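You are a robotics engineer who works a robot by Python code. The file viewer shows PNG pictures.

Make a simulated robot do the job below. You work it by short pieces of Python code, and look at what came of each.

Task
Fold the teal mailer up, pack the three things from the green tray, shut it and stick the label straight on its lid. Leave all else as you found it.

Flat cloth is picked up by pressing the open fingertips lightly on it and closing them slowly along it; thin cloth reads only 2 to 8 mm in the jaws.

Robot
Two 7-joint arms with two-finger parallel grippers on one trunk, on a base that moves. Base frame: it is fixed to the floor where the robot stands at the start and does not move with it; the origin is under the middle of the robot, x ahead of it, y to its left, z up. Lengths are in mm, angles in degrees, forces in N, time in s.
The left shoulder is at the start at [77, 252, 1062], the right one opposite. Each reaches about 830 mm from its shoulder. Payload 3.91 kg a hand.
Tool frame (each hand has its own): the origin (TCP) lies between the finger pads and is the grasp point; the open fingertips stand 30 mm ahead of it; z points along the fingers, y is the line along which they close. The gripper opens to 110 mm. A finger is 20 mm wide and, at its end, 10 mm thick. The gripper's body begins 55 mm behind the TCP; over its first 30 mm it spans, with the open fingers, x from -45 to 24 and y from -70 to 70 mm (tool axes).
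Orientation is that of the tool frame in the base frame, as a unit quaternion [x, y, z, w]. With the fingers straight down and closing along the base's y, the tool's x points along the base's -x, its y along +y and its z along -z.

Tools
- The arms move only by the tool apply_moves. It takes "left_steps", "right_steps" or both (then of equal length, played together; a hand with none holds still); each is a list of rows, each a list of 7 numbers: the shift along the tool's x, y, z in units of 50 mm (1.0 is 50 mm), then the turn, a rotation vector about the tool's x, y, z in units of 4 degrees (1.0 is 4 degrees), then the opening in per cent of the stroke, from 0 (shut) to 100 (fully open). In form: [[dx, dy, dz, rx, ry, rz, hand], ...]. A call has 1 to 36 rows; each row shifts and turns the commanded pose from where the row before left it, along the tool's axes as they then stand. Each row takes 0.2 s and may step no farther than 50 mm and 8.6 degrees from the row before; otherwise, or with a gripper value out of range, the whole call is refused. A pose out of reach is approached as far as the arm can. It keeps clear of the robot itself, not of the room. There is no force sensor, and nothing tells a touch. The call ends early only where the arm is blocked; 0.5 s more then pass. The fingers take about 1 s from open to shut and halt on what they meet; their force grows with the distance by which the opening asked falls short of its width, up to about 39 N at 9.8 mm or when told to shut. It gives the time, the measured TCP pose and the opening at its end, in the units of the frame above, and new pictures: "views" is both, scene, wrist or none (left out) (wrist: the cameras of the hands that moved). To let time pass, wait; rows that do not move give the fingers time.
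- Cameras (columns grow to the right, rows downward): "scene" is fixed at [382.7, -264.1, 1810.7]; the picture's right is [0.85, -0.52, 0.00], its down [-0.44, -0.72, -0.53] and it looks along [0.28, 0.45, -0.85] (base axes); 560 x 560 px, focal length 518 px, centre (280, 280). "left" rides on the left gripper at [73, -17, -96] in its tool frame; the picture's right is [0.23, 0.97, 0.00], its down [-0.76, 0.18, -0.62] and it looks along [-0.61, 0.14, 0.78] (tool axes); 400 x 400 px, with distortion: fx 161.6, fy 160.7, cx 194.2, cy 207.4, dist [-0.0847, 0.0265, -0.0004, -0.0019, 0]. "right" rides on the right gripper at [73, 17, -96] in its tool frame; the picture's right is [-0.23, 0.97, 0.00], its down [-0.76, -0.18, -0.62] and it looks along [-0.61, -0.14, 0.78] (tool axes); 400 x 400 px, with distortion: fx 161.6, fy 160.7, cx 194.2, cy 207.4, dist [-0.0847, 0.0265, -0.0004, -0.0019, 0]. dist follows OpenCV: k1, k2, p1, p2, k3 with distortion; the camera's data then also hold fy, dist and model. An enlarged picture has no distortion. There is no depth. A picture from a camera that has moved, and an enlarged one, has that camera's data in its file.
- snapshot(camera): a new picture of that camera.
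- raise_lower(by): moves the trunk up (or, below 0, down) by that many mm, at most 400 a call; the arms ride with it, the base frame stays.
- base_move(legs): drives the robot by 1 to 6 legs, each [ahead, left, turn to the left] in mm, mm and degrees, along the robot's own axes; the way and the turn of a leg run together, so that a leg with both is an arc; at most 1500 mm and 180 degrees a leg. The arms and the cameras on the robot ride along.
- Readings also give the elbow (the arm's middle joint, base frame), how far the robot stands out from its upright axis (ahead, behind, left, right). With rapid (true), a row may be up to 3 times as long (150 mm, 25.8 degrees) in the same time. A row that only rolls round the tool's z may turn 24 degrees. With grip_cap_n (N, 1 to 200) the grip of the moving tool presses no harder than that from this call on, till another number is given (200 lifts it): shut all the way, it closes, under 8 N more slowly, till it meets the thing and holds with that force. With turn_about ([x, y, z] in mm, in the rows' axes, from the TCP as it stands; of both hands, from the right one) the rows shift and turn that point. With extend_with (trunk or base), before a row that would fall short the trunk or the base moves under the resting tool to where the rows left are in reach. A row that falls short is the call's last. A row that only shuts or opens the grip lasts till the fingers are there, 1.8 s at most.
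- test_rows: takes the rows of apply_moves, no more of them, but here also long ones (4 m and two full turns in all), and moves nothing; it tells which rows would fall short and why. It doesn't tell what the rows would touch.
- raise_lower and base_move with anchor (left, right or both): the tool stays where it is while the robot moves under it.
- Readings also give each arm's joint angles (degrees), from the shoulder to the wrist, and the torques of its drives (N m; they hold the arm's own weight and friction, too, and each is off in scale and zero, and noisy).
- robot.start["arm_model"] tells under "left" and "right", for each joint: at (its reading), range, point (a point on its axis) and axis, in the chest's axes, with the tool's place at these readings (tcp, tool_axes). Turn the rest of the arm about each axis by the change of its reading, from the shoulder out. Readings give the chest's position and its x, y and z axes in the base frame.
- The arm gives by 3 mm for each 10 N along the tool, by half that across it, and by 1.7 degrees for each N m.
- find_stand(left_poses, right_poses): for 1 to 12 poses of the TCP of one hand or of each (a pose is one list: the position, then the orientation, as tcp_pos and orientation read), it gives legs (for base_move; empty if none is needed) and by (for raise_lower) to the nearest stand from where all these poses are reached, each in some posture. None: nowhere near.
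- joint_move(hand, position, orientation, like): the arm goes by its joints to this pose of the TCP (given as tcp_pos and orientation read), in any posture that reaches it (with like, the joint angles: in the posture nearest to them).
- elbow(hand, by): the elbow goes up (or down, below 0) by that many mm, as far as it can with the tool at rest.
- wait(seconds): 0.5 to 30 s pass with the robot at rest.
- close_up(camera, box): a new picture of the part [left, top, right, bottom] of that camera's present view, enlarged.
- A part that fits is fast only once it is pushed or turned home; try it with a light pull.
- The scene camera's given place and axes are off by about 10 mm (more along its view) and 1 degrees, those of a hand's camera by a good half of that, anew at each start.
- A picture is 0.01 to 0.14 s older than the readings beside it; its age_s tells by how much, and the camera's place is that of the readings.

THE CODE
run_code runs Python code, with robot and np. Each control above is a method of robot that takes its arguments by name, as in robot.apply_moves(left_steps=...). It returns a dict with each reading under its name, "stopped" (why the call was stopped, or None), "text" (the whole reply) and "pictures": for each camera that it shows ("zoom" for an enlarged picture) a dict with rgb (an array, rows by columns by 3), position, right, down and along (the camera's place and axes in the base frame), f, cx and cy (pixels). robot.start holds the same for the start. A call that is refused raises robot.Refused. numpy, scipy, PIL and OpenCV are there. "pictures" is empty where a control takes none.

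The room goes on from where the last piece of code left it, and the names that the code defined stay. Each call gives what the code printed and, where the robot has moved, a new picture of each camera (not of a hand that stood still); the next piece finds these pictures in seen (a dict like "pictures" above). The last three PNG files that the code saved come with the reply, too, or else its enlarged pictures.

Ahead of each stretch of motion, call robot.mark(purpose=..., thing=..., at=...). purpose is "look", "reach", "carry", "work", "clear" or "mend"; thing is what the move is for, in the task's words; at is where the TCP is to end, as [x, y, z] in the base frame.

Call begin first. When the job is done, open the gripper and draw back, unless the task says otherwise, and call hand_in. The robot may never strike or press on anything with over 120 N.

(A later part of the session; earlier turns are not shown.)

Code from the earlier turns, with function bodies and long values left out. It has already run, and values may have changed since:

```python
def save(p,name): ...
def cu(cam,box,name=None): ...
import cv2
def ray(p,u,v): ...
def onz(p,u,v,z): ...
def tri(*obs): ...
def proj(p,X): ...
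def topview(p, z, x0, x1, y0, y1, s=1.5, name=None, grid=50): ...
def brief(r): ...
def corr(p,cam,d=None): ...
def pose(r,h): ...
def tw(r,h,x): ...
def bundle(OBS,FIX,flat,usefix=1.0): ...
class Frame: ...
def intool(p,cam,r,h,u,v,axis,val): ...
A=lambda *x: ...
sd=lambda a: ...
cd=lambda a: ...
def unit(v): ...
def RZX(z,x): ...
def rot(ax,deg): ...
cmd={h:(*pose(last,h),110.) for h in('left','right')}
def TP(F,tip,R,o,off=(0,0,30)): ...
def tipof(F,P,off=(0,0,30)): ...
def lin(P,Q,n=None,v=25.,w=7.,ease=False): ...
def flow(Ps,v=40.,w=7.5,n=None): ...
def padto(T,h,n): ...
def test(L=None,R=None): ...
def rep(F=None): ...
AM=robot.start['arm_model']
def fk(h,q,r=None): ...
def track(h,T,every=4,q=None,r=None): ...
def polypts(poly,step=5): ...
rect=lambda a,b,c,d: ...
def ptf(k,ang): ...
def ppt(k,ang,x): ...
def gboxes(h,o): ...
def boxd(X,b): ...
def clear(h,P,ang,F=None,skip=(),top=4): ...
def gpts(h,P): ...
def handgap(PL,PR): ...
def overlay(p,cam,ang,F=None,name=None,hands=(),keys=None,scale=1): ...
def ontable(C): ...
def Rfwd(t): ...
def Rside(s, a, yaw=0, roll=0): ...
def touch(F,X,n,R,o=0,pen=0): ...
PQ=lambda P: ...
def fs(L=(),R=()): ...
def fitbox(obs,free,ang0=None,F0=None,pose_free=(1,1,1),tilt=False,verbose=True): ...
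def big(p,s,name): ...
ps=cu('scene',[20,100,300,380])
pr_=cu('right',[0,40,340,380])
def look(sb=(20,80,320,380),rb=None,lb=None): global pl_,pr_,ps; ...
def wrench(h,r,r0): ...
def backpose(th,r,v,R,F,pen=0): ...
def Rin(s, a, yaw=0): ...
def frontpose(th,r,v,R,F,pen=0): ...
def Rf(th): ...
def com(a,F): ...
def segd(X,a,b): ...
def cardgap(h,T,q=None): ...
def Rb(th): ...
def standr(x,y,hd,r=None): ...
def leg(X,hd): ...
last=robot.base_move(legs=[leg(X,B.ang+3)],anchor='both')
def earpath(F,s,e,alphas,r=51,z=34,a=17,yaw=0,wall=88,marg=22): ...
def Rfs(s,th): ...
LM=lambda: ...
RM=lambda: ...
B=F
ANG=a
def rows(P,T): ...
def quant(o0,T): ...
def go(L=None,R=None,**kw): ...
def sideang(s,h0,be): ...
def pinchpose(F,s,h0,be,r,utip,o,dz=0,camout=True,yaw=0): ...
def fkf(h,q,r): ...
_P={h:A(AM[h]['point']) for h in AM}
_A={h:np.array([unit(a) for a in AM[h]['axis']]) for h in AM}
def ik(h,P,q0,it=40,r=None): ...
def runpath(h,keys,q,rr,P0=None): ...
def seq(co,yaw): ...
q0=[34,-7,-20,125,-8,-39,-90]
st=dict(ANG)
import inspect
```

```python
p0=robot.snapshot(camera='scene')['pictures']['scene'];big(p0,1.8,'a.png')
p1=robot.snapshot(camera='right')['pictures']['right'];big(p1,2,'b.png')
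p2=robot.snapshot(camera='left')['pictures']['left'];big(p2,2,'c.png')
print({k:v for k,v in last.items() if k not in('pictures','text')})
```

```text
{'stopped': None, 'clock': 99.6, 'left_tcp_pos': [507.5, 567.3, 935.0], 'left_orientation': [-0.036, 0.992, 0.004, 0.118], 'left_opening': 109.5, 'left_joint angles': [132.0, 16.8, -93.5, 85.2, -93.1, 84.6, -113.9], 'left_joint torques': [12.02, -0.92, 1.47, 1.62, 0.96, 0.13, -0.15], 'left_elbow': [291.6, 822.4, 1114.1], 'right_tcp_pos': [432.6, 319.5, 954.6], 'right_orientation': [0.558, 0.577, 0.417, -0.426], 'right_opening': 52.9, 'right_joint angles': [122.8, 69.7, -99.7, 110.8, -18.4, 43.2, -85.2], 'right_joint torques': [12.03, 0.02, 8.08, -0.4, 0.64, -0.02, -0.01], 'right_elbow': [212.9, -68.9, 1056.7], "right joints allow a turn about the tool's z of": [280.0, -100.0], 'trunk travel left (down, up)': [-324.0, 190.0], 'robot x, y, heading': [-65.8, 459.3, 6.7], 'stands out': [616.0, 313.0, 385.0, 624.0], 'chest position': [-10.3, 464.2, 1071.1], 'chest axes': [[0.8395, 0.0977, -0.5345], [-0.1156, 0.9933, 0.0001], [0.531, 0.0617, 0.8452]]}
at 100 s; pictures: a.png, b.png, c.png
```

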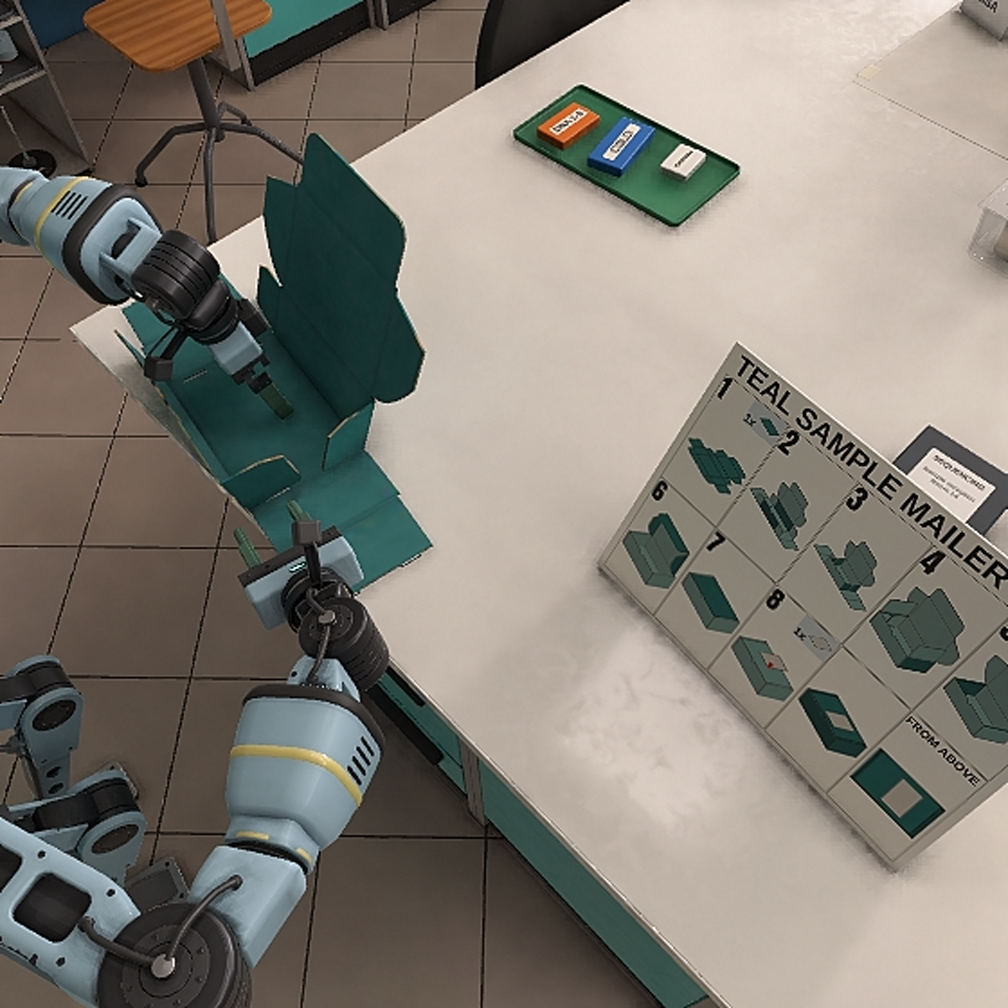

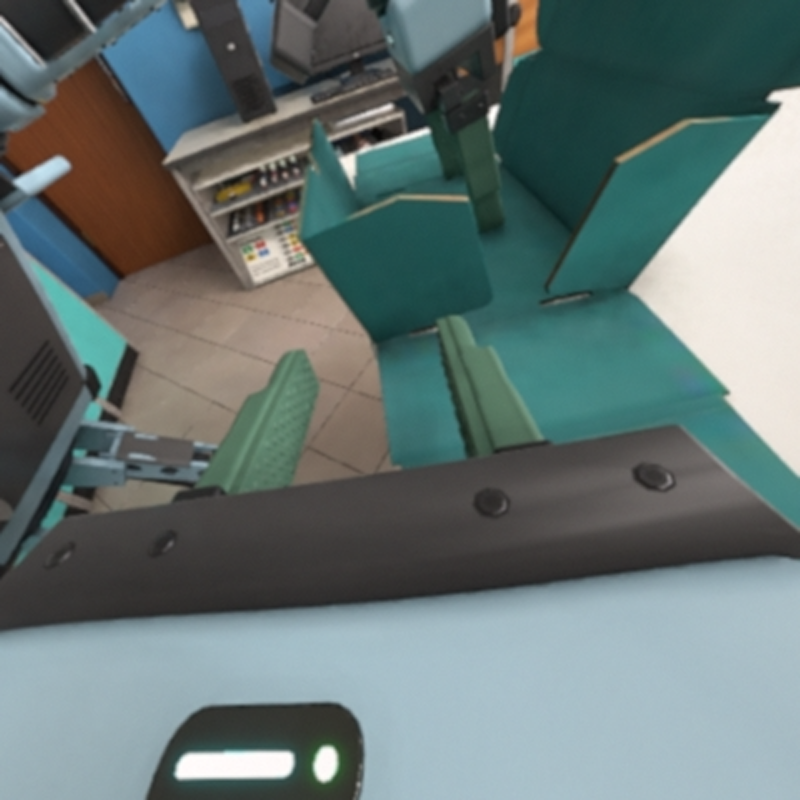

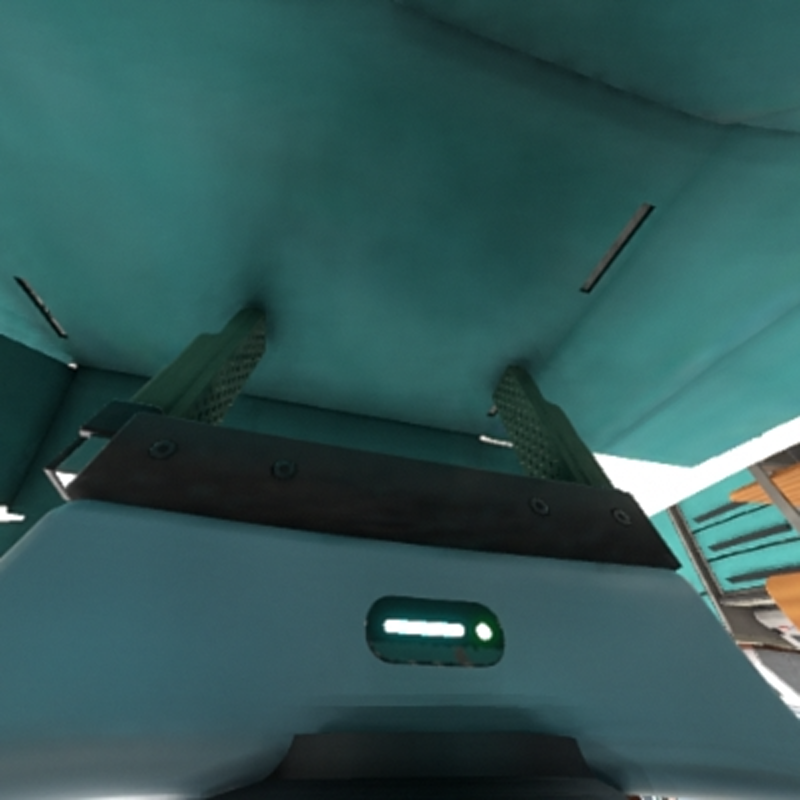

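```python
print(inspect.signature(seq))
def keysR(F=None,s=-1):
    F=F or B
    return [pinchpose(F,s,0,0,48,-100,40),pinchpose(F,s,10,0,48,-28,20),pinchpose(F,s,3,75,48,-28,0),pinchpose(F,s,3,145,48,-28,0),pinchpose(F,s,45,80,48,-28,0),pinchpose(F,s,88,55,48,-28,0),pinchpose(F,s,88,55,48,-100,30)]
K=keysR()
for P in K: print(tipof(B,P).round(0),(B.R.inv()*P[1]).as_matrix().T.round(2).tolist())
print(fs(L=[cmd['left']],R=K))
fork=[TP(B,[0,-130,80],Rin(-1,45),90),TP(B,[0,-114,30],Rin(-1,90),20)]
print(fs(L=[cmd['left']],R=K+fork))
print(test(R=[K[0]]))
print(robot.start['chest position'],robot.start['chest axes'],robot.start['trunk travel left (down, up)'])
```

```text
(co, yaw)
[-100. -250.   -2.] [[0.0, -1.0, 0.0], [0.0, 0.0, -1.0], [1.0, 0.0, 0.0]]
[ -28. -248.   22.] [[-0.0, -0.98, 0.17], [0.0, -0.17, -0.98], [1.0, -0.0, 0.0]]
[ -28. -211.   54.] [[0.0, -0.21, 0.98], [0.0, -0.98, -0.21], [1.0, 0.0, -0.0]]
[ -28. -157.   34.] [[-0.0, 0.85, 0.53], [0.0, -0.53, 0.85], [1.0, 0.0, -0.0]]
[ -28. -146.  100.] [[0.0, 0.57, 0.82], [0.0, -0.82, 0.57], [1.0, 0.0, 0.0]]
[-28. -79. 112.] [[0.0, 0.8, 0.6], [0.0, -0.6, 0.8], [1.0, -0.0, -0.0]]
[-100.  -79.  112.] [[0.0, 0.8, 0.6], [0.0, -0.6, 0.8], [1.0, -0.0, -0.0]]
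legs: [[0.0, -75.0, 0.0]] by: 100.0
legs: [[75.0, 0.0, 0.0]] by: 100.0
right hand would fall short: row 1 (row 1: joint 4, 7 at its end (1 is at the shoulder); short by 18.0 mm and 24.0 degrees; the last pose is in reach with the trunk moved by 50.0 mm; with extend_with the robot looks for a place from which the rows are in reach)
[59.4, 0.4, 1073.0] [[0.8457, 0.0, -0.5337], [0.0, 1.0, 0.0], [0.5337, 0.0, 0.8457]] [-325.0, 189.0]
at 100 s; pictures: scene
```

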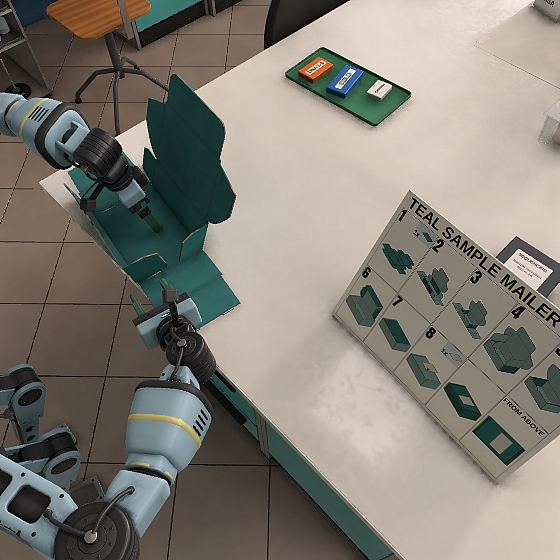

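```python
import time
def ride(P,X,hd):
    x0,y0,h0=last['robot x, y, heading'];Rz=rot([0,0,1],hd-h0)
    return (Rz.apply(P[0]-A(x0,y0,0))+A(X[0],X[1],0),Rz*P[1],P[2])
qR=A(last['right_joint angles']);qL=A(last['left_joint angles'])
t0=time.time()
for (x,y,dh) in [(-640,-10,-20),(-620,-30,-15),(-660,-30,0),(-660,20,0),(-680,-30,0),(-640,-30,-10),(-660,-80,0),(-700,-30,0),(-660,-30,-10),(-660,40,-15)]:
    X=B.w([x,y,0]);hd=B.ang+dh;rr=standr(X[0],X[1],hd)
    ql,el,_=ik('left',cmd['left'],qL,60,rr)
    P0=ride(cmd['right'],X,hd)
    w,out=runpath('right',K,qR,rr,P0)
    print((x,y,dh),'L',ql.round(0),round(el,1),'R worst',round(w,1),'start tip',tipof(B,P0).round(0))
    for o in out[:1]+out[3:4]+out[5:6]: print('      ',o)
print(time.time()-t0)
```

```text
(-640, -10, -20) L [ 132.   46.  -96.   92.  -95.   85. -115.] 0.0 R worst 0.0 start tip [-245. -333.   42.]
       [ 38  -9 -20 120  -1 -38 -95]
       [  96   14  -82  103  -22  -66 -155]
       [ 107    2  -83  100  -12  -76 -152]
(-620, -30, -15) L [ 132.   42.  -96.   92.  -94.   85. -115.] 0.0 R worst 0.0 start tip [-198. -317.   42.]
       [  30  -13  -16  127   -2  -38 -101]
       [  93   18  -81  111  -24  -74 -157]
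       [ 106    5  -83  107  -13  -85 -153]
(-660, -30, 0) L [ 129.   10.  -94.   57.  -92.   82. -134.] 0.0 R worst 737.0 start tip [-178. -198.   42.]
       [ 107   54 -108  133  151   83 -165]
       [ 170  -23 -147  140  164   50 -172]
       [ 170  -23 -139  140  164   34 -172]
(-660, 20, 0) L [ 129.    2.  -94.   49.  -92.   83. -134.] 0.0 R worst 645.6 start tip [-178. -148.   42.]
       [  90   65  -88  133  147   71 -169]
       [ 170  -23 -147  140  164   55 -172]
       [ 170  -23 -147  140  164   41 -172]
(-680, -30, 0) L [ 128.    6.  -94.   47.  -92.   82. -140.] 0.0 R worst 739.8 start tip [-198. -198.   42.]
       [ 107   54 -106  129  152   81 -164]
       [ 170  -23 -147  140  164   47 -172]
       [ 170  -23 -141  140  164   31 -172]
(-640, -30, -10) L [ 131.   31.  -95.   80.  -94.   84. -122.] 0.0 R worst 0.0 start tip [-195. -279.   42.]
       [  30  -15  -10  128    0  -39 -105]
       [  91   23  -77  112  -25  -74 -158]
       [ 105   10  -81  108  -14  -85 -154]
(-660, -80, 0) L [ 129.   18.  -94.   62.  -92.   82. -136.] 0.0 R worst 0.0 start tip [-178. -248.   42.]
       [  27  -21   -6  131   -7  -36 -105]
       [  87   25  -73  113  -27  -80 -160]
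       [ 104   13  -79  108  -16  -91 -155]
(-700, -30, 0) L [ 128.    0.  -93.   34.  -91.   82. -148.] 0.0 R worst 748.6 start tip [-218. -198.   42.]
       [ 108   52 -105  125  153   78 -164]
       [ 170  -23 -147  140  164   43 -172]
       [ 170  -23 -145  139  164   29 -172]
(-660, -30, -10) L [ 130.   29.  -95.   74.  -94.   83. -126.] 0.0 R worst 0.0 start tip [-215. -279.   42.]
       [  34  -15  -10  124    0  -38 -104]
       [  91   22  -77  108  -24  -71 -158]
       [ 105   10  -80  104  -13  -81 -153]
(-660, 40, -15) L [ 131.   27.  -95.   74.  -94.   84. -119.] 0.0 R worst 0.0 start tip [-238. -247.   42.]
       [  39   -7   -6  120   12  -40 -106]
       [  92   26  -76  107  -22  -61 -157]
       [ 106   15  -80  106  -11  -73 -153]
2.5900027751922607
at 100 s; pictures: none, as the robot has not moved
```

```python
fork=[TP(B,[-110,-150,130],Rin(-1,45,60),60),TP(B,[0,-170,90],Rin(-1,45),110),TP(B,[0,-130,70],Rin(-1,60),100),TP(B,[0,-114,25],Rin(-1,90),12)]
for (x,y,dh) in [(-640,-10,-20),(-650,15,-18),(-660,40,-20),(-640,40,-25),(-670,20,-15),(-680,40,-20)]:
    X=B.w([x,y,0]);hd=B.ang+dh;rr=standr(X[0],X[1],hd)
    ql,el,ptl=ik('left',cmd['left'],qL,60,rr)
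    P0=ride(cmd['right'],X,hd)
    w,out=runpath('right',K+fork,qR,rr,P0)
    print((x,y,dh),'L',ql.round(0),round(el,1),'R worst',round(w,1),'start tip',tipof(B,P0).round(0), 'leg',np.round(leg(X,hd),1))
    Cx=A(rr['chest axes']);
    for o,P in list(zip(out,K+fork))[::2]:
        _,_,pts=ik('right',P,o,20,rr);print('      ',o,'elbow in chest',(Cx@(pts[3]-rr['chest position'])).round(0))
```

```text
(-640, -10, -20) L [ 132.   46.  -96.   92.  -95.   85. -115.] 0.0 R worst 247.4 start tip [-245. -333.   42.] leg [-81.5  -7.4 -22. ]
       [ 38  -9 -20 120  -1 -38 -95] elbow in chest [ 251. -210. -238.]
       [  71   10  -48  107  -19  -51 -121] elbow in chest [ 340. -285.  -91.]
       [  97   11  -73  106  -15  -69 -143] elbow in chest [ 349. -288.   48.]
       [ 109    5  -88  115  -11  -89 -150] elbow in chest [ 334. -252.  115.]
       [ 133   -9 -112   15  -19   90 -171] elbow in chest [ 265. -175.  214.]
       [ 137  -20 -129   15  -42   89 -160] elbow in chest [ 242. -114.  208.]
(-650, 15, -18) L [ 131.   37.  -96.   84.  -94.   85. -116.] 0.0 R worst 226.1 start tip [-244. -294.   42.] leg [-94.9  17.5 -20. ]
       [  39   -8  -14  120    5  -38 -100] elbow in chest [ 254. -217. -236.]
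       [  68   12  -42  108  -16  -49 -125] elbow in chest [ 335. -301. -101.]
       [  96   16  -71  107  -14  -66 -144] elbow in chest [ 345. -319.   43.]
       [ 109   11  -86  118  -11  -87 -150] elbow in chest [ 332. -288.  113.]
       [ 133   -5 -111   14  -21   91 -171] elbow in chest [ 270. -195.  215.]
       [ 136  -20 -128   14  -44   90 -163] elbow in chest [ 246. -118.  206.]
(-660, 40, -20) L [ 131.   36.  -96.   81.  -94.   85. -116.] 0.0 R worst 166.0 start tip [-265. -283.   42.] leg [-109.2   39.1  -22. ]
       [ 43  -5 -14 115   8 -37 -98] elbow in chest [ 271. -230. -220.]
       [  71   12  -42  104  -13  -45 -126] elbow in chest [ 339. -302.  -87.]
       [  97   17  -71  104  -13  -61 -143] elbow in chest [ 343. -321.   50.]
       [ 109   13  -86  116  -10  -82 -150] elbow in chest [ 331. -299.  113.]
       [ 131   -9 -111    5  -20   95 -172] elbow in chest [ 272. -172.  204.]
       [ 133  -23 -129    5  -42   92 -169] elbow in chest [ 250. -100.  189.]
(-640, 40, -25) L [ 133.   46.  -97.   93.  -95.   86. -110.] 0.0 R worst 160.8 start tip [-275. -316.   42.] leg [-91.3  38.5 -27. ]
       [ 44  -2 -21 115   6 -37 -92] elbow in chest [ 275. -236. -216.]
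       [  74   11  -49  103  -13  -45 -122] elbow in chest [ 344. -293.  -73.]
       [  98   12  -73  104  -12  -61 -143] elbow in chest [ 347. -296.   54.]
       [ 109    9  -87  116  -10  -81 -149] elbow in chest [ 333. -273.  115.]
       [ 131  -15 -112    3  -19   96 -172] elbow in chest [ 265. -140.  198.]
       [ 133  -23 -130    3  -41   93 -169] elbow in chest [ 251. -100.  188.]
(-670, 20, -15) L [ 130.   29.  -95.   73.  -94.   84. -122.] 0.0 R worst 216.8 start tip [-248. -267.   42.] leg [-114.8   22.7  -17. ]
       [  40   -9   -9  118    7  -38 -103] elbow in chest [ 259. -217. -231.]
       [  68   13  -38  106  -15  -47 -127] elbow in chest [ 333. -308. -103.]
       [  95   19  -69  106  -14  -65 -144] elbow in chest [ 341. -335.   40.]
       [ 108   15  -85  117  -11  -86 -150] elbow in chest [ 330. -309.  112.]
       [ 131   -5 -110    7  -22   95 -172] elbow in chest [ 275. -196.  209.]
       [ 133  -23 -128    7  -45   92 -166] elbow in chest [ 249. -100.  191.]
(-680, 40, -20) L [ 131.   34.  -96.   75.  -94.   84. -120.] 0.0 R worst 122.7 start tip [-285. -283.   42.] leg [-129.1   36.   -22. ]
       [ 46  -5 -15 111   8 -36 -97] elbow in chest [ 282. -228. -206.]
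       [  74   11  -43   99  -13  -43 -124] elbow in chest [ 343. -296.  -72.]
       [  98   15  -70   99  -12  -58 -143] elbow in chest [ 345. -311.   54.]
       [ 109   12  -85  112  -10  -79 -150] elbow in chest [ 332. -294.  114.]
       [ 133   -5 -113   14  -18   88 -171] elbow in chest [ 270. -194.  214.]
       [ 136  -19 -130   14  -38   87 -166] elbow in chest [ 247. -121.  207.]
at 100 s; pictures: none, as the robot has not moved
```

```python
def Rfork(s,a,p=20,camfar=True):
    """fingers point inward from side s, a deg below level (90 = down), pitched p deg forward about the closing axis"""
    w=A(0,-s*cd(a),-sd(a));u=A(1,0,0);z=w*cd(p)+u*sd(p);x=u*cd(p)-w*sd(p)
    return RZX(z,x if camfar else -x)
for camfar,p in((True,20),(True,10),(False,20),(False,0)):
  fork=[TP(B,[-110,-150,130],Rfork(-1,45,70,camfar),60),TP(B,[0,-170,90],Rfork(-1,45,p,camfar),110),TP(B,[0,-100,80],Rfork(-1,50,p,camfar),100),TP(B,[0,-114,25],Rfork(-1,90,p,camfar),12)]
  for (x,y,dh) in [(-650,15,-18),(-660,40,-20)]:
    X=B.w([x,y,0]);hd=B.ang+dh;rr=standr(X[0],X[1],hd)
    P0=ride(cmd['right'],X,hd)
    w,out=runpath('right',K+fork,qR,rr,P0)
    print(camfar,p,(x,y,dh),'R worst',round(w,1))
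    for o in out[-4:]: print('      ',o)
```

```text
True 20 (-650, 15, -18) R worst 0.0
       [  82   14  -42  126   17  -78 -101]
       [ 109    5  -37   56   79  -85 -150]
       [ 110   -1  -43   57   74  -82 -144]
       [ 120   -9  -67   51   60  -90 -144]
True 20 (-660, 40, -20) R worst 0.0
       [  84   16  -42  122   21  -72 -101]
       [ 114    3  -41   44   84  -83 -158]
       [ 114   -2  -47   48   80  -80 -150]
       [ 123  -11  -72   43   66  -86 -149]
True 10 (-650, 15, -18) R worst 0.0
       [  82   14  -42  126   17  -78 -101]
       [ 118   -2  -38   32   84  -92 -163]
       [ 118   -7  -45   36   83  -88 -156]
       [ 128  -22  -71   19   72  -91 -159]
True 10 (-660, 40, -20) R worst 61.6
       [  84   16  -42  122   21  -72 -101]
       [ 129  -10  -41    2   87  -91 -172]
       [ 128  -16  -45    7   86  -87 -172]
       [ 130  -23  -68    5   69  -88 -168]
False 20 (-650, 15, -18) R worst 21.0
       [ 170   14 -138  126    7  -48 -172]
       [ 138   14 -106   56  -33   55 -163]
       [ 138    7 -106   57  -42   51 -153]
       [ 145  -11 -122   51  -61   63 -143]
False 20 (-660, 40, -20) R worst 6.5
       [ 170   15 -139  122    2  -43 -171]
       [ 134   10 -101   44  -35   62 -168]
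       [ 135    4 -100   48  -45   58 -158]
       [ 140  -12 -115   43  -68   67 -148]
False 0 (-650, 15, -18) R worst 50.8
       [ 170   14 -138  126    7  -48 -172]
       [ 132   -2 -101   19  -30   90 -170]
       [ 133   -9 -102   19  -34   86 -169]
       [ 136  -19 -119   19  -52   89 -160]
False 0 (-660, 40, -20) R worst 51.8
       [ 170   15 -139  122    2  -43 -171]
       [ 131   -1  -97   22  -35   85 -172]
       [ 132   -8  -97   22  -40   82 -169]
       [ 136  -19 -115   22  -59   85 -161]
at 100 s; pictures: none, as the robot has not moved
```

```python
def standh(x,y,hd,dz=0,dx=0,dt=0):
    rr=standr(x,y,hd);Cx=A(rr['chest axes']);yv=Cx[1]
    rr['chest axes']=rot(yv,-dt).apply(Cx);rr['chest position']=A(rr['chest position'])+A(0,0,dz)+dx*A(cd(hd),sd(hd),0);return rr
fork=[TP(B,[-110,-150,130],Rfork(-1,45,70,True),60),TP(B,[0,-170,90],Rfork(-1,45,20,True),110),TP(B,[0,-100,80],Rfork(-1,50,20,True),100),TP(B,[0,-114,25],Rfork(-1,90,20,True),12)]
q0=A(38,-9,-20,120,-1,-38,-95.)
for (x,y,dh,dz,dx,dt) in [(-560,-30,2,100,-20,10),(-560,-30,2,180,-40,25),(-600,-30,0,100,0,0),(-600,-60,0,100,-20,10),(-600,-30,-10,100,-20,10),(-620,-30,-15,0,0,0),(-600,-30,-20,0,0,0)]:
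    X=B.w([x,y,0]);hd=B.ang+dh;rr=standh(X[0],X[1],hd,dz,dx,dt)
    ql,el,ptl=ik('left',cmd['left'],qL,60,rr)
    qq,e,_=ik('right',K[0],q0,60,rr)
    w,out=runpath('right',K+fork,qq,rr)
    print((x,y,dh,dz,dx,dt),'L',ql.round(0),round(el,1),'R worst',round(w,1))
    for o in out[0:1]+out[3:4]+out[5:7]+out[-3:]: print('      ',o)
```

```text
(-560, -30, 2, 100, -20, 10) L [ 114.   17. -102.   82.  -99.   73. -116.] 0.0 R worst 144.1
       [ -5  -3  -3 132 -14 -14 -81]
       [  40   31  -56  123  -51  -67 -163]
       [  64   23  -72  124  -40  -89 -162]
       [  65   22  -83  134  -46 -102 -163]
       [  61   32  -19  108   71  -85 -129]
       [  66   25  -29  108   60  -87 -122]
       [  86   23  -61  101   49 -103 -116]
(-560, -30, 2, 180, -40, 25) L [  93.   12. -110.   71.  -99.   63. -119.] 0.0 R worst 16.2
       [-17  -6   0 114  -8   1 -87]
       [   7   15  -35  107  -68  -41 -161]
       [  25   15  -55  112  -56  -64 -164]
       [  25   20  -67  121  -60  -77 -162]
       [  48   42  -39  101   77  -62 -135]
       [  53   33  -46  100   64  -65 -124]
       [  66   22  -66   93   43  -91 -118]
(-600, -30, 0, 100, 0, 0) L [ 122.   18.  -99.   78. -100.   75. -119.] 0.0 R worst 82.1
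       [ 11  -3  -5 128 -13 -17 -82]
       [  57   30  -59  118  -47  -67 -162]
       [  78   21  -73  119  -37  -86 -160]
       [  80   22  -83  130  -41 -100 -160]
       [  77   31  -26  101   72  -82 -132]
       [  82   24  -34  101   63  -83 -124]
       [  99   19  -63   93   50 -100 -120]
(-600, -60, 0, 100, -20, 10) L [ 113.   20. -101.   75.  -97.   72. -124.] 0.0 R worst 20.9
       [  4  -5  -9 125 -23 -18 -76]
       [  51   25  -62  113  -47  -68 -161]
       [  70   16  -74  112  -36  -85 -159]
       [  71   17  -83  123  -39  -99 -158]
       [  69   25  -26   96   68  -82 -132]
       [  73   18  -35   95   59  -83 -126]
       [  89   13  -61   85   46  -99 -123]
(-600, -30, -10, 100, -20, 10) L [ 115.   32. -103.   86.  -99.   73. -115.] 0.0 R worst 0.0
       [ 12  -2 -14 119 -12 -19 -84]
       [  58   21  -68  106  -44  -61 -159]
       [  74   11  -77  107  -33  -78 -157]
       [  76   14  -87  120  -34  -92 -155]
       [  80   21  -41   84   77  -75 -139]
       [  83   13  -48   83   68  -75 -131]
       [  95    4  -68   75   51  -92 -128]
(-620, -30, -15, 0, 0, 0) L [ 132.   42.  -96.   92.  -94.   85. -115.] 0.0 R worst 0.0
       [ 35   0 -24 127 -14 -41 -78]
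       [  94   19  -82  111  -24  -74 -156]
       [ 106    5  -83  107  -13  -85 -153]
       [ 108    6  -88  121  -13  -98 -151]
       [  99    4  -28   74   68  -91 -139]
       [ 101   -2  -36   73   63  -89 -134]
       [ 116   -6  -65   64   58  -96 -133]
(-600, -30, -20, 0, 0, 0) L [ 133.   52.  -96.  103.  -95.   86. -110.] 0.0 R worst 0.0
       [ 35   0 -29 127 -14 -40 -78]
       [  95   14  -85  111  -23  -74 -155]
       [ 107    1  -85  107  -13  -84 -152]
       [ 108    2  -89  121  -13  -98 -151]
       [ 100   -1  -30   73   68  -91 -140]
       [ 103   -5  -40   72   65  -87 -134]
       [ 118  -10  -69   63   61  -94 -133]
at 100 s; pictures: none, as the robot has not moved
```

```python
X=B.w([-625,-25,0]);hd=B.ang-15
lg=leg(X,hd);print(lg)
robot.mark(purpose='reach',thing='right side wall of the teal mailer',at=[float(v) for v in K[0][0]])
r=robot.base_move(legs=[lg],anchor='left');print(r['stopped']);last=r
cmd['right']=(RM()[0],RM()[1],cmd['right'][2])
rep();print(last['robot x, y, heading'],B.l([*last['robot x, y, heading'][:2],0]),last['left_joint torques'])
look(rb=(0,0,400,400))
```

```text
[-64.83773139507835, -17.096614797312405, -17.0475821884761]
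None
left tip [27.7 45.6  2.8] err [ 0.3 -3.7 11.5] rot [ 0.  -0.4  0.1] open 109.5 J [ 132   40  -95   91  -94   86 -116] elb [-181.  313.  204.]
right tip [-203.3 -312.9   40.7] err [0. 0. 0.] rot [0. 0. 0.] open 49.9 J [ 122   70 -100  111  -18   43  -86] elb [-561. -618.  153.]
t 102.8 chest [-76.9, 430.5, 1072.3]
[-133.3, 442.3, -10.4] [-627.55  -26.83 -903.  ] [10.23, -0.96, 1.54, 1.77, 1.0, 0.14, 0.13]
at 103 s; pictures: scene, right, a.png, b.png
```

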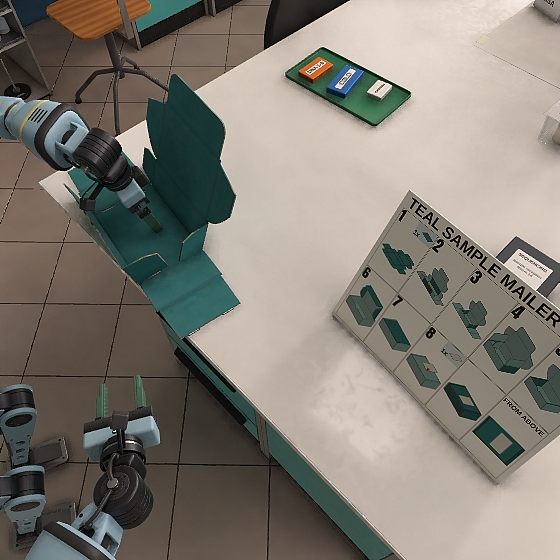

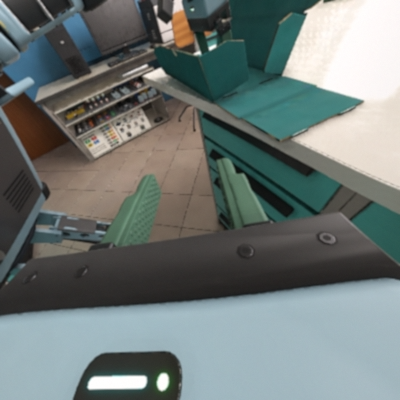

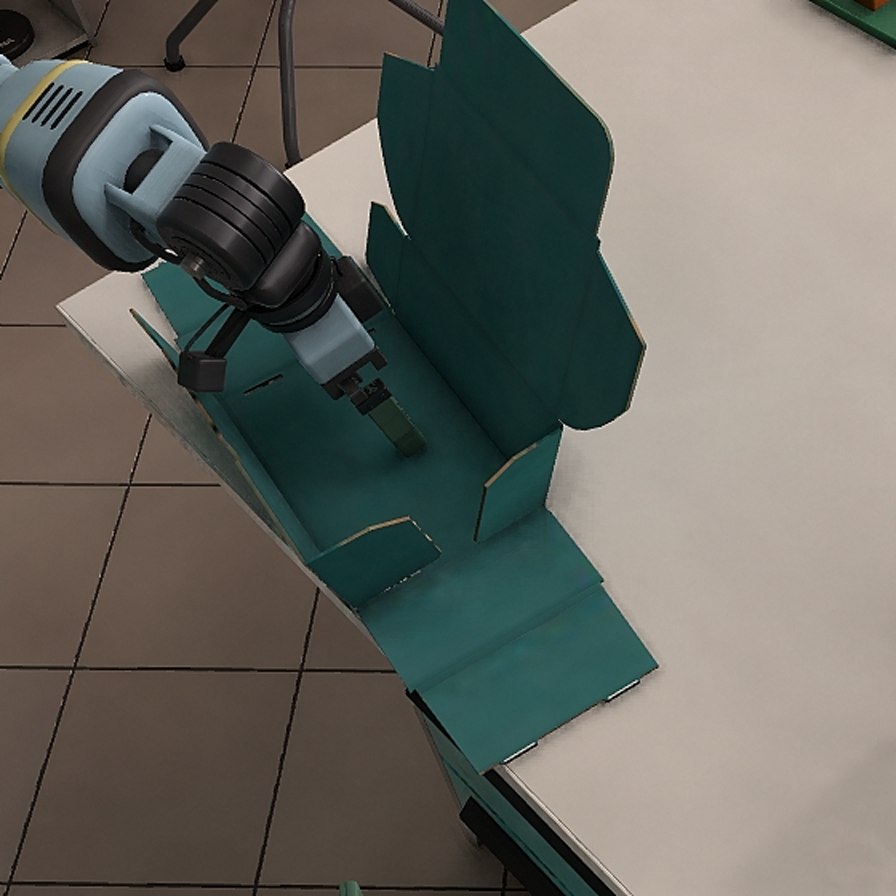

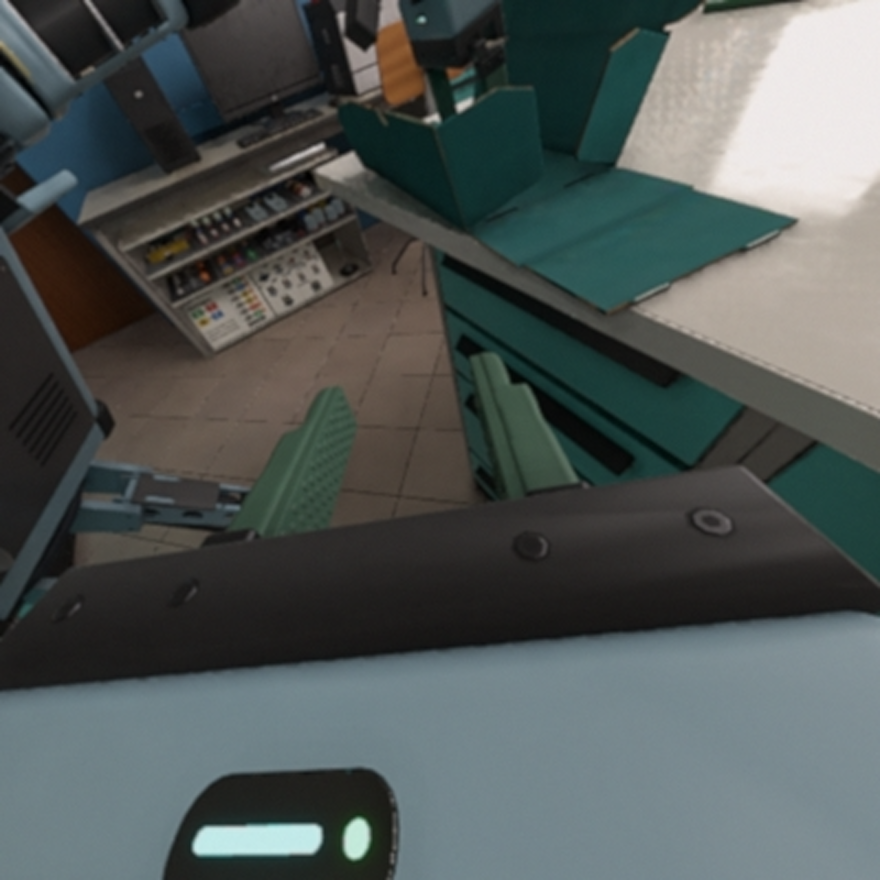

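```python
Ppre=pinchpose(B,-1,0,0,48,-95,36)
T=flow([cmd['right'],Ppre],v=45,w=8)
print(len(T));print(test(R=T))
T2=lin(cmd['right'],Ppre,n=12)
for a,b in zip([Ppre]+K[1:5],K[1:6]): T2+=lin(a,b,n=4)
print(len(T2),test(R=T2))
track('right',T,every=3)
```

```text
18
every row is in reach
32 every row is in reach
r 0 [120.  70. -99. 112. -15.  40. -86.] err 0.0 elbow [-561. -619.  148.] wrist [-279. -507.   92.]
r 3 [110.  69. -94. 115.   2.  28. -92.] err 0.0 elbow [-562. -618.  124.] wrist [-292. -485.   55.]
r 6 [  88.   66.  -75.  119.   27.   15. -108.] err 0.0 elbow [-565. -609.   73.] wrist [-308. -447.   20.]
r 9 [  52.   48.  -36.  123.   42.   -5. -122.] err 0.0 elbow [-585. -545.  -55.] wrist [-321. -393.   -4.]
r 12 [  38.   19.  -19.  126.   29.  -25. -118.] err 0.0 elbow [-591. -401. -156.] wrist [-326. -334.  -13.]
r 15 [  33.   -4.  -15.  126.   11.  -35. -110.] err 0.0 elbow [-583. -271. -173.] wrist [-322. -280.   -9.]
r 17 [ 33. -10. -17. 125.  -4. -38. -96.] err 0.0 elbow [-575. -235. -168.] wrist [-315. -251.   -1.]
at 103 s; pictures: scene
```

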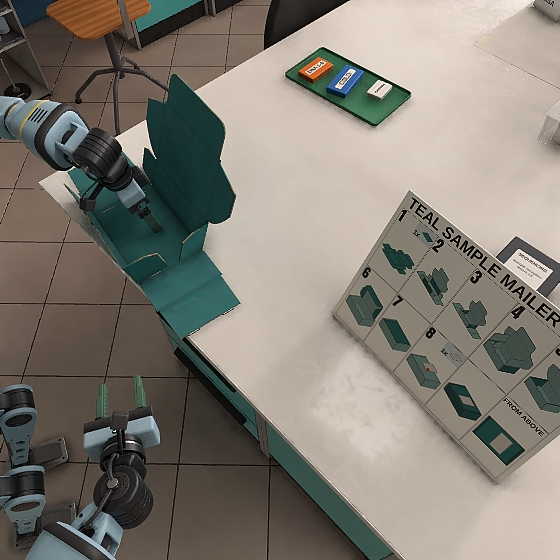

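```python
Ppre=pinchpose(B,-1,0,0,48,-92,30,dz=8.5)
T=flow([cmd['right'],Ppre],v=45,w=8)
go(R=T)
look(sb=(100,220,280,400),rb=(50,50,350,350))
overlay(pr_,'right',ANG,B,'c.png',hands=[('right',RM())],keys=['inR','spR','outR'],scale=1.6);
```

```text
left tip [27.5 46.7  2.5] err [ 0.1 -2.6 11.2] rot [ 0.  -0.4  0.1] open 109.4 J [ 132   40  -95   91  -95   86 -116] elb [-181.  313.  204.]
right tip [ -92.1 -249.6    8.4] err [-0.1  0.8  1.5] rot [-0.2  0.1  0.2] open 30.1 J [ 36  -5 -20 126  -8 -41 -88] elb [-565. -265. -170.]
t 107.8 chest [-77.1, 431.5, 1072.1]
at 108 s; pictures: scene, right, a.png, b.png, c.png
```

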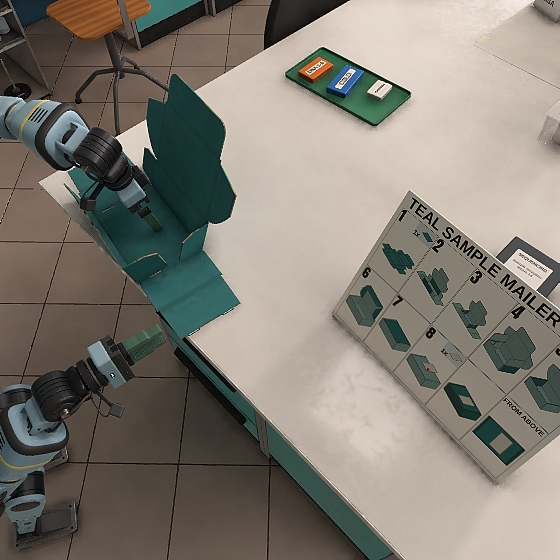

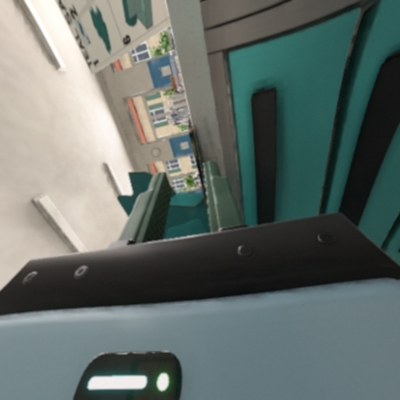

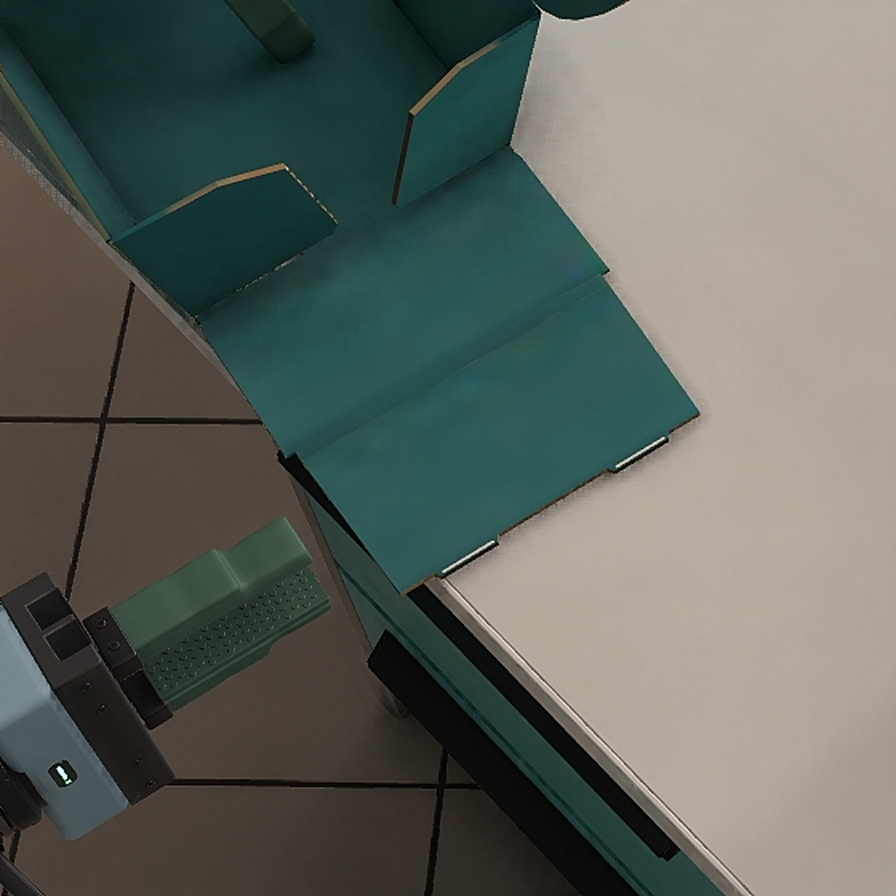

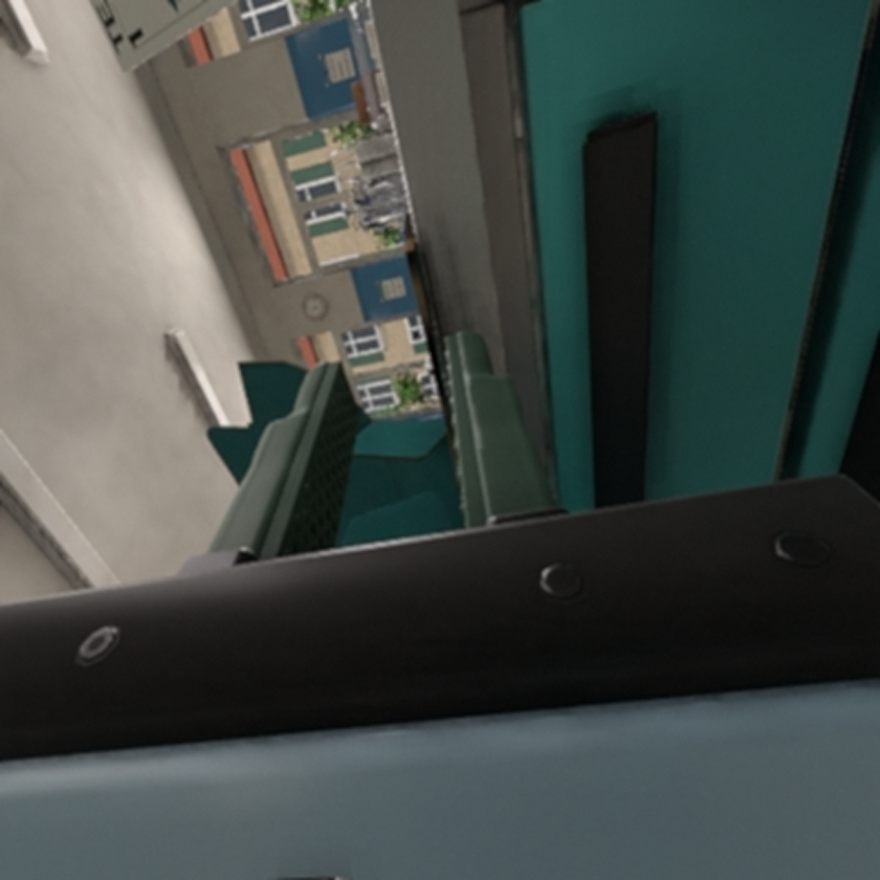

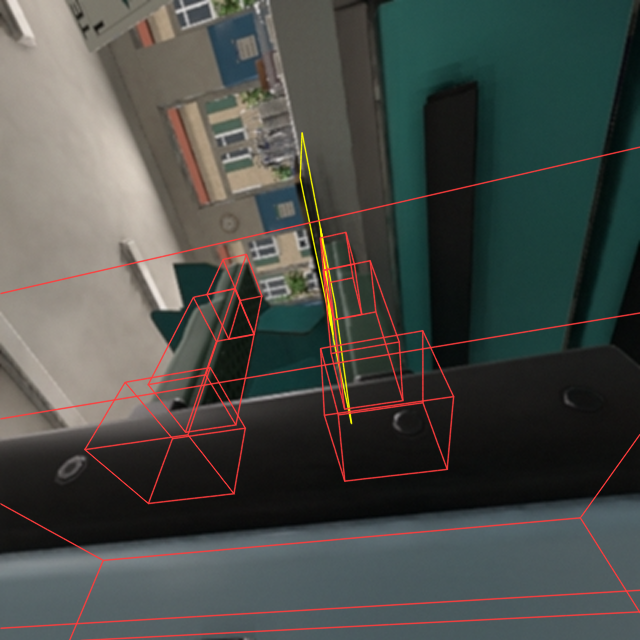

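```python
P1=pinchpose(B,-1,0,0,48,-63.8,30,dz=7)
P2=pinchpose(B,-1,8,5,48,-63.8,22,dz=9.5)
P3=pinchpose(B,-1,9,6,48,-28,10,dz=3.5)
P4=pinchpose(B,-1,9,6,48,-28,0)
T=lin(cmd['right'],P1,n=3,ease=True)+lin(P1,P2,n=3)+lin(P2,P3,n=3,ease=True)+lin(P3,P4,n=1)+[P4]
for P,a in((P2,sideang(-1,8,5)),(P3,sideang(-1,9,6))): print(tipof(B,P).round(1),clear('right',P,{**ANG,**a},skip=[('tip','inR'),('fing','inR')]))
robot.mark(purpose='reach',thing='right side wall of the teal mailer',at=[float(v) for v in P4[0]])
go(R=T)
look(sb=(100,200,280,380),rb=(50,50,350,350))
overlay(ps,'scene',{**ANG,**sideang(-1,9,6)},B,'c.png',keys=['inR','spR','outR','base'],scale=1.6);
```

```text
[ -63.8 -246.3   30.7] [(11.0, 'tip+1', 'table'), (36.5, 'tip+1', 'spR'), (40.5, 'fing+1', 'spR'), (41.7, 'tip-1', 'spR')]
[ -28.  -246.9   27.9] [(9.0, 'fing+1', 'table'), (13.9, 'tip+1', 'table'), (22.2, 'car+1', 'inR'), (23.1, 'car-1', 'inR')]
left tip [27.4 46.7  2.8] err [-0.2 -2.5 11.4] rot [-0.1 -0.7  0.1] open 109.5 J [ 132   40  -95   91  -95   86 -116] elb [-181.  313.  204.]
right tip [ -29.2 -247.1   26.1] err [-1.2  0.4  1.3] rot [ 0.1 -0.3  0.5] open 1.9 J [ 48  -3 -22 114 -10 -41 -94] elb [-500. -294. -151.]
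t 110.2 chest [-77.0, 431.4, 1072.0]
at 110 s; pictures: scene, right, a.png, b.png, c.png
```

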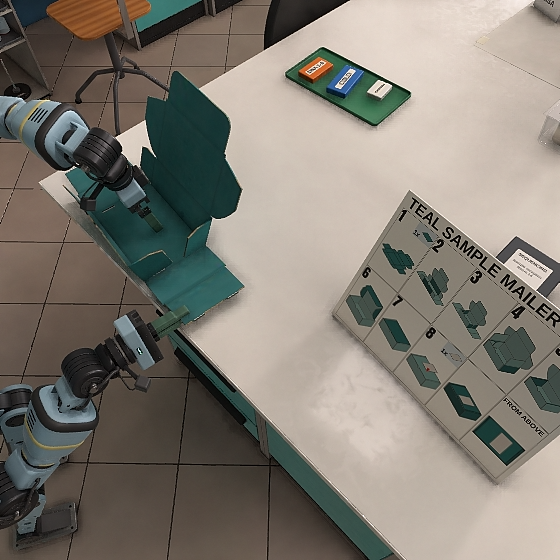

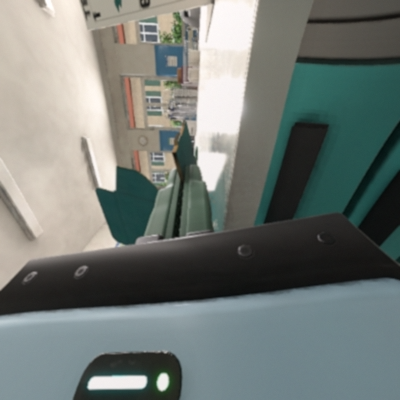

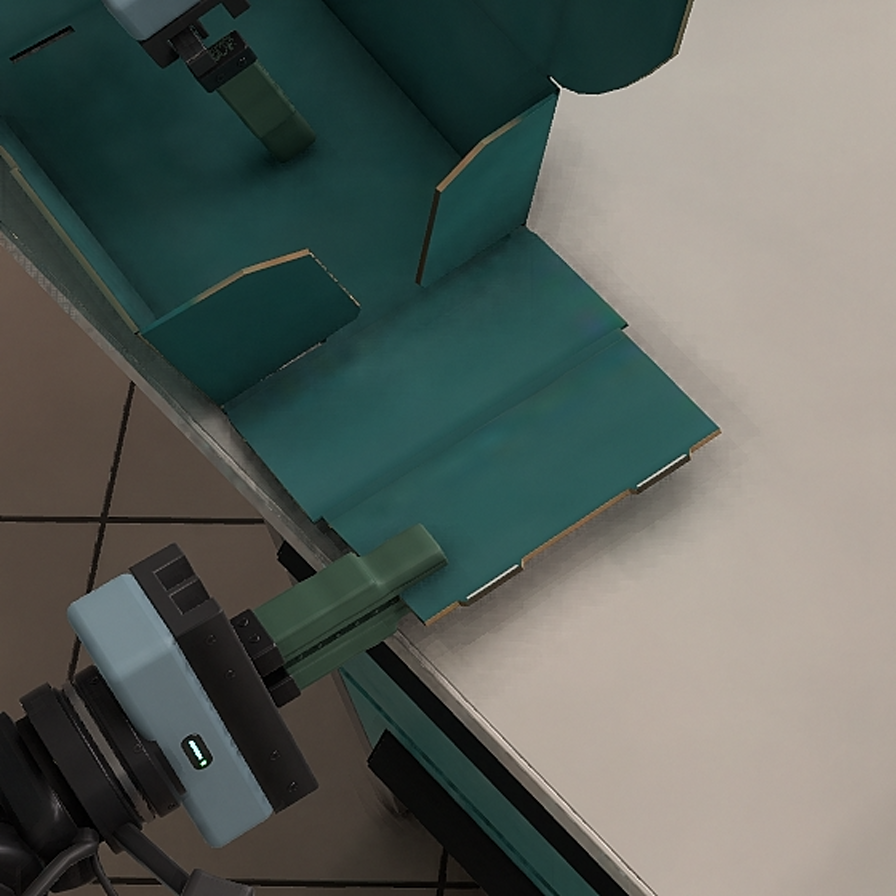

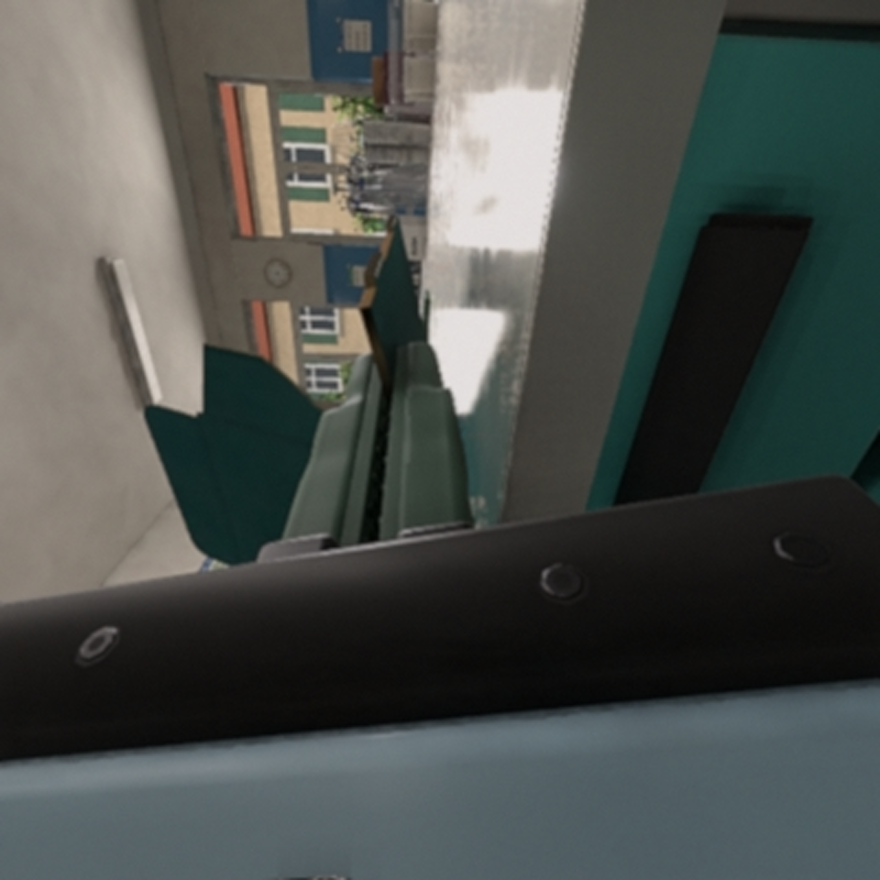

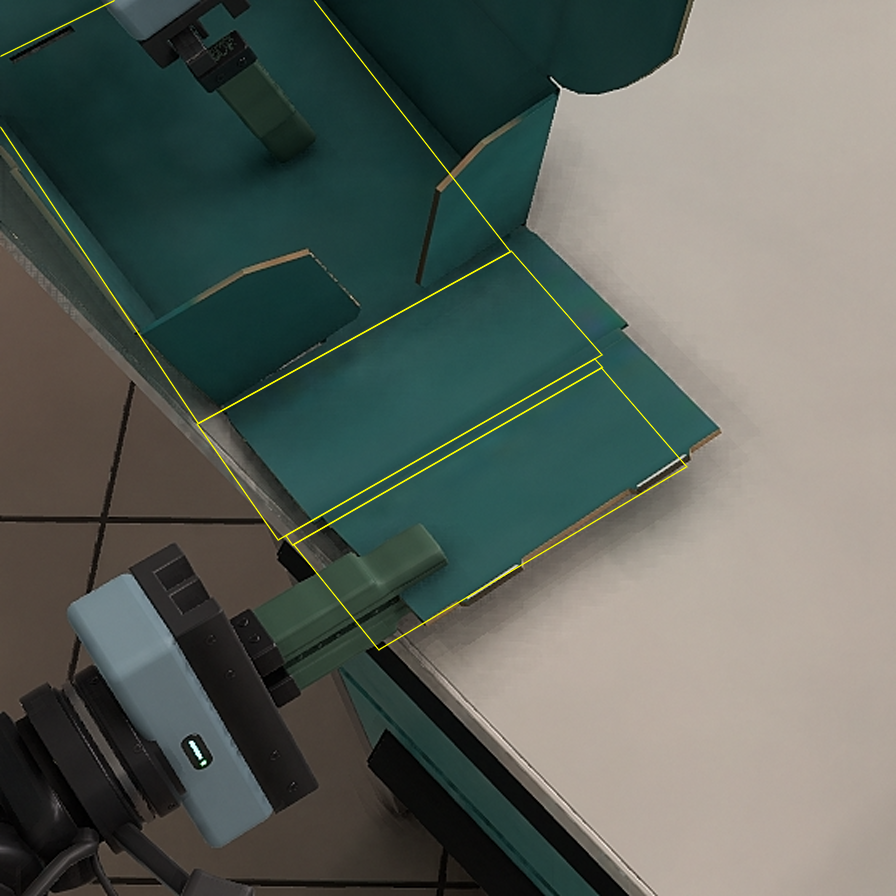

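```python
for r_ in (robot.start,last):
    for h in('left','right'): print(h,r_[h+'_joint angles'],r_[h+'_joint torques'])
def gcols(h,q,r):
    p,R,pts,axs=fkf(h,A(q),r);cols=[]
    for X,n in(((pts[1]+pts[3])/2,3),(pts[3],3),((pts[3]+pts[5])/2,5),(p-R[:,2]*110,7)):
        c=np.array([np.cross(axs[i],X-pts[i])[2]/1000*9.81 if i<n else 0 for i in range(7)]);cols.append(c)
    return np.array(cols).T,np.cross(axs,p+R[:,2]*30-pts)/1000
Ms=[];ys=[]
old={'chest position':[-10.3,464.2,1071.1],'chest axes':[[0.8395,0.0977,-0.5345],[-0.1156,0.9933,0.0001],[0.531,0.0617,0.8452]]}
for h,q,t,r_ in [('left',robot.start['left_joint angles'],robot.start['left_joint torques'],robot.start),('right',robot.start['right_joint angles'],robot.start['right_joint torques'],robot.start),('right',[122.8,69.7,-99.7,110.8,-18.4,43.2,-85.2],[12.03,0.02,8.08,-0.4,0.64,-0.02,-0.01],old)]:
    G,_=gcols(h,q,r_);Ms.append(G);ys.append(A(t))
from scipy.optimize import nnls
m,res=nnls(np.vstack(Ms),np.concatenate(ys));print(m,res)
for G,y in zip(Ms,ys): print((G@m).round(2),y)
def force(h,r=None,q=None,t=None):
    r=r or last;G,J=gcols(h,q or r[h+'_joint angles'],r);d=A(t or r[h+'_joint torques'])-G@m
    F=np.linalg.lstsq(J,-d,rcond=None)[0];return B.R.inv().apply(F).round(1),d.round(2)
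print('L now',force('left'));print('R now',force('right'))
print('L before',force('left',old,[132.0,16.8,-93.5,85.2,-93.1,84.6,-113.9],[12.02,-0.92,1.47,1.62,0.96,0.13,-0.15]))
```

```text
left [59.7, 116.0, -5.2, 129.6, 123.1, -92.8, 32.9] [5.15, 9.47, 5.16, -2.79, 0.13, -0.06, 0.19]
right [136.7, 2.1, -68.0, 85.8, -76.2, 112.9, -90.7] [15.93, 2.24, 6.84, -1.87, 0.03, 0.02, -0.01]
left [132.2, 40.5, -94.7, 90.8, -94.7, 85.7, -115.5] [18.57, -1.17, 6.48, 1.03, 0.44, 0.03, 0.12]
right [48.3, -3.3, -22.4, 114.5, -10.5, -41.1, -94.0] [11.42, -3.38, -0.16, 6.33, -0.19, 1.03, -0.05]
[2.46 0.   2.59 0.92] 2.022461407012777
[ 4.04  9.59  5.81 -3.61  0.32  0.   -0.  ] [ 5.15  9.47  5.16 -2.79  0.13 -0.06  0.19]
[15.59  1.7   7.16 -1.22  0.34  0.   -0.  ] [15.93  2.24  6.84 -1.87  0.03  0.02 -0.01]
[12.1  -0.08  8.06  0.36  0.85 -0.06  0.  ] [12.03  0.02  8.08 -0.4   0.64 -0.02 -0.01]
L now (array([ 5. , -1.1, -1.5]), array([ 1.14, -0.42, -1.6 ,  1.9 ,  0.22,  0.1 ,  0.12]))
R now (array([ 0.3, -0.5, -0.3]), array([ 0.23,  0.37, -0.59,  0.13, -0.12,  0.32, -0.05]))
L before (array([ 4.3, -0.6, 13.1]), array([-6.24, -1.4 , -6.47,  2.71,  0.74,  0.2 , -0.15]))
at 110 s; pictures: none, as the robot has not moved
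```

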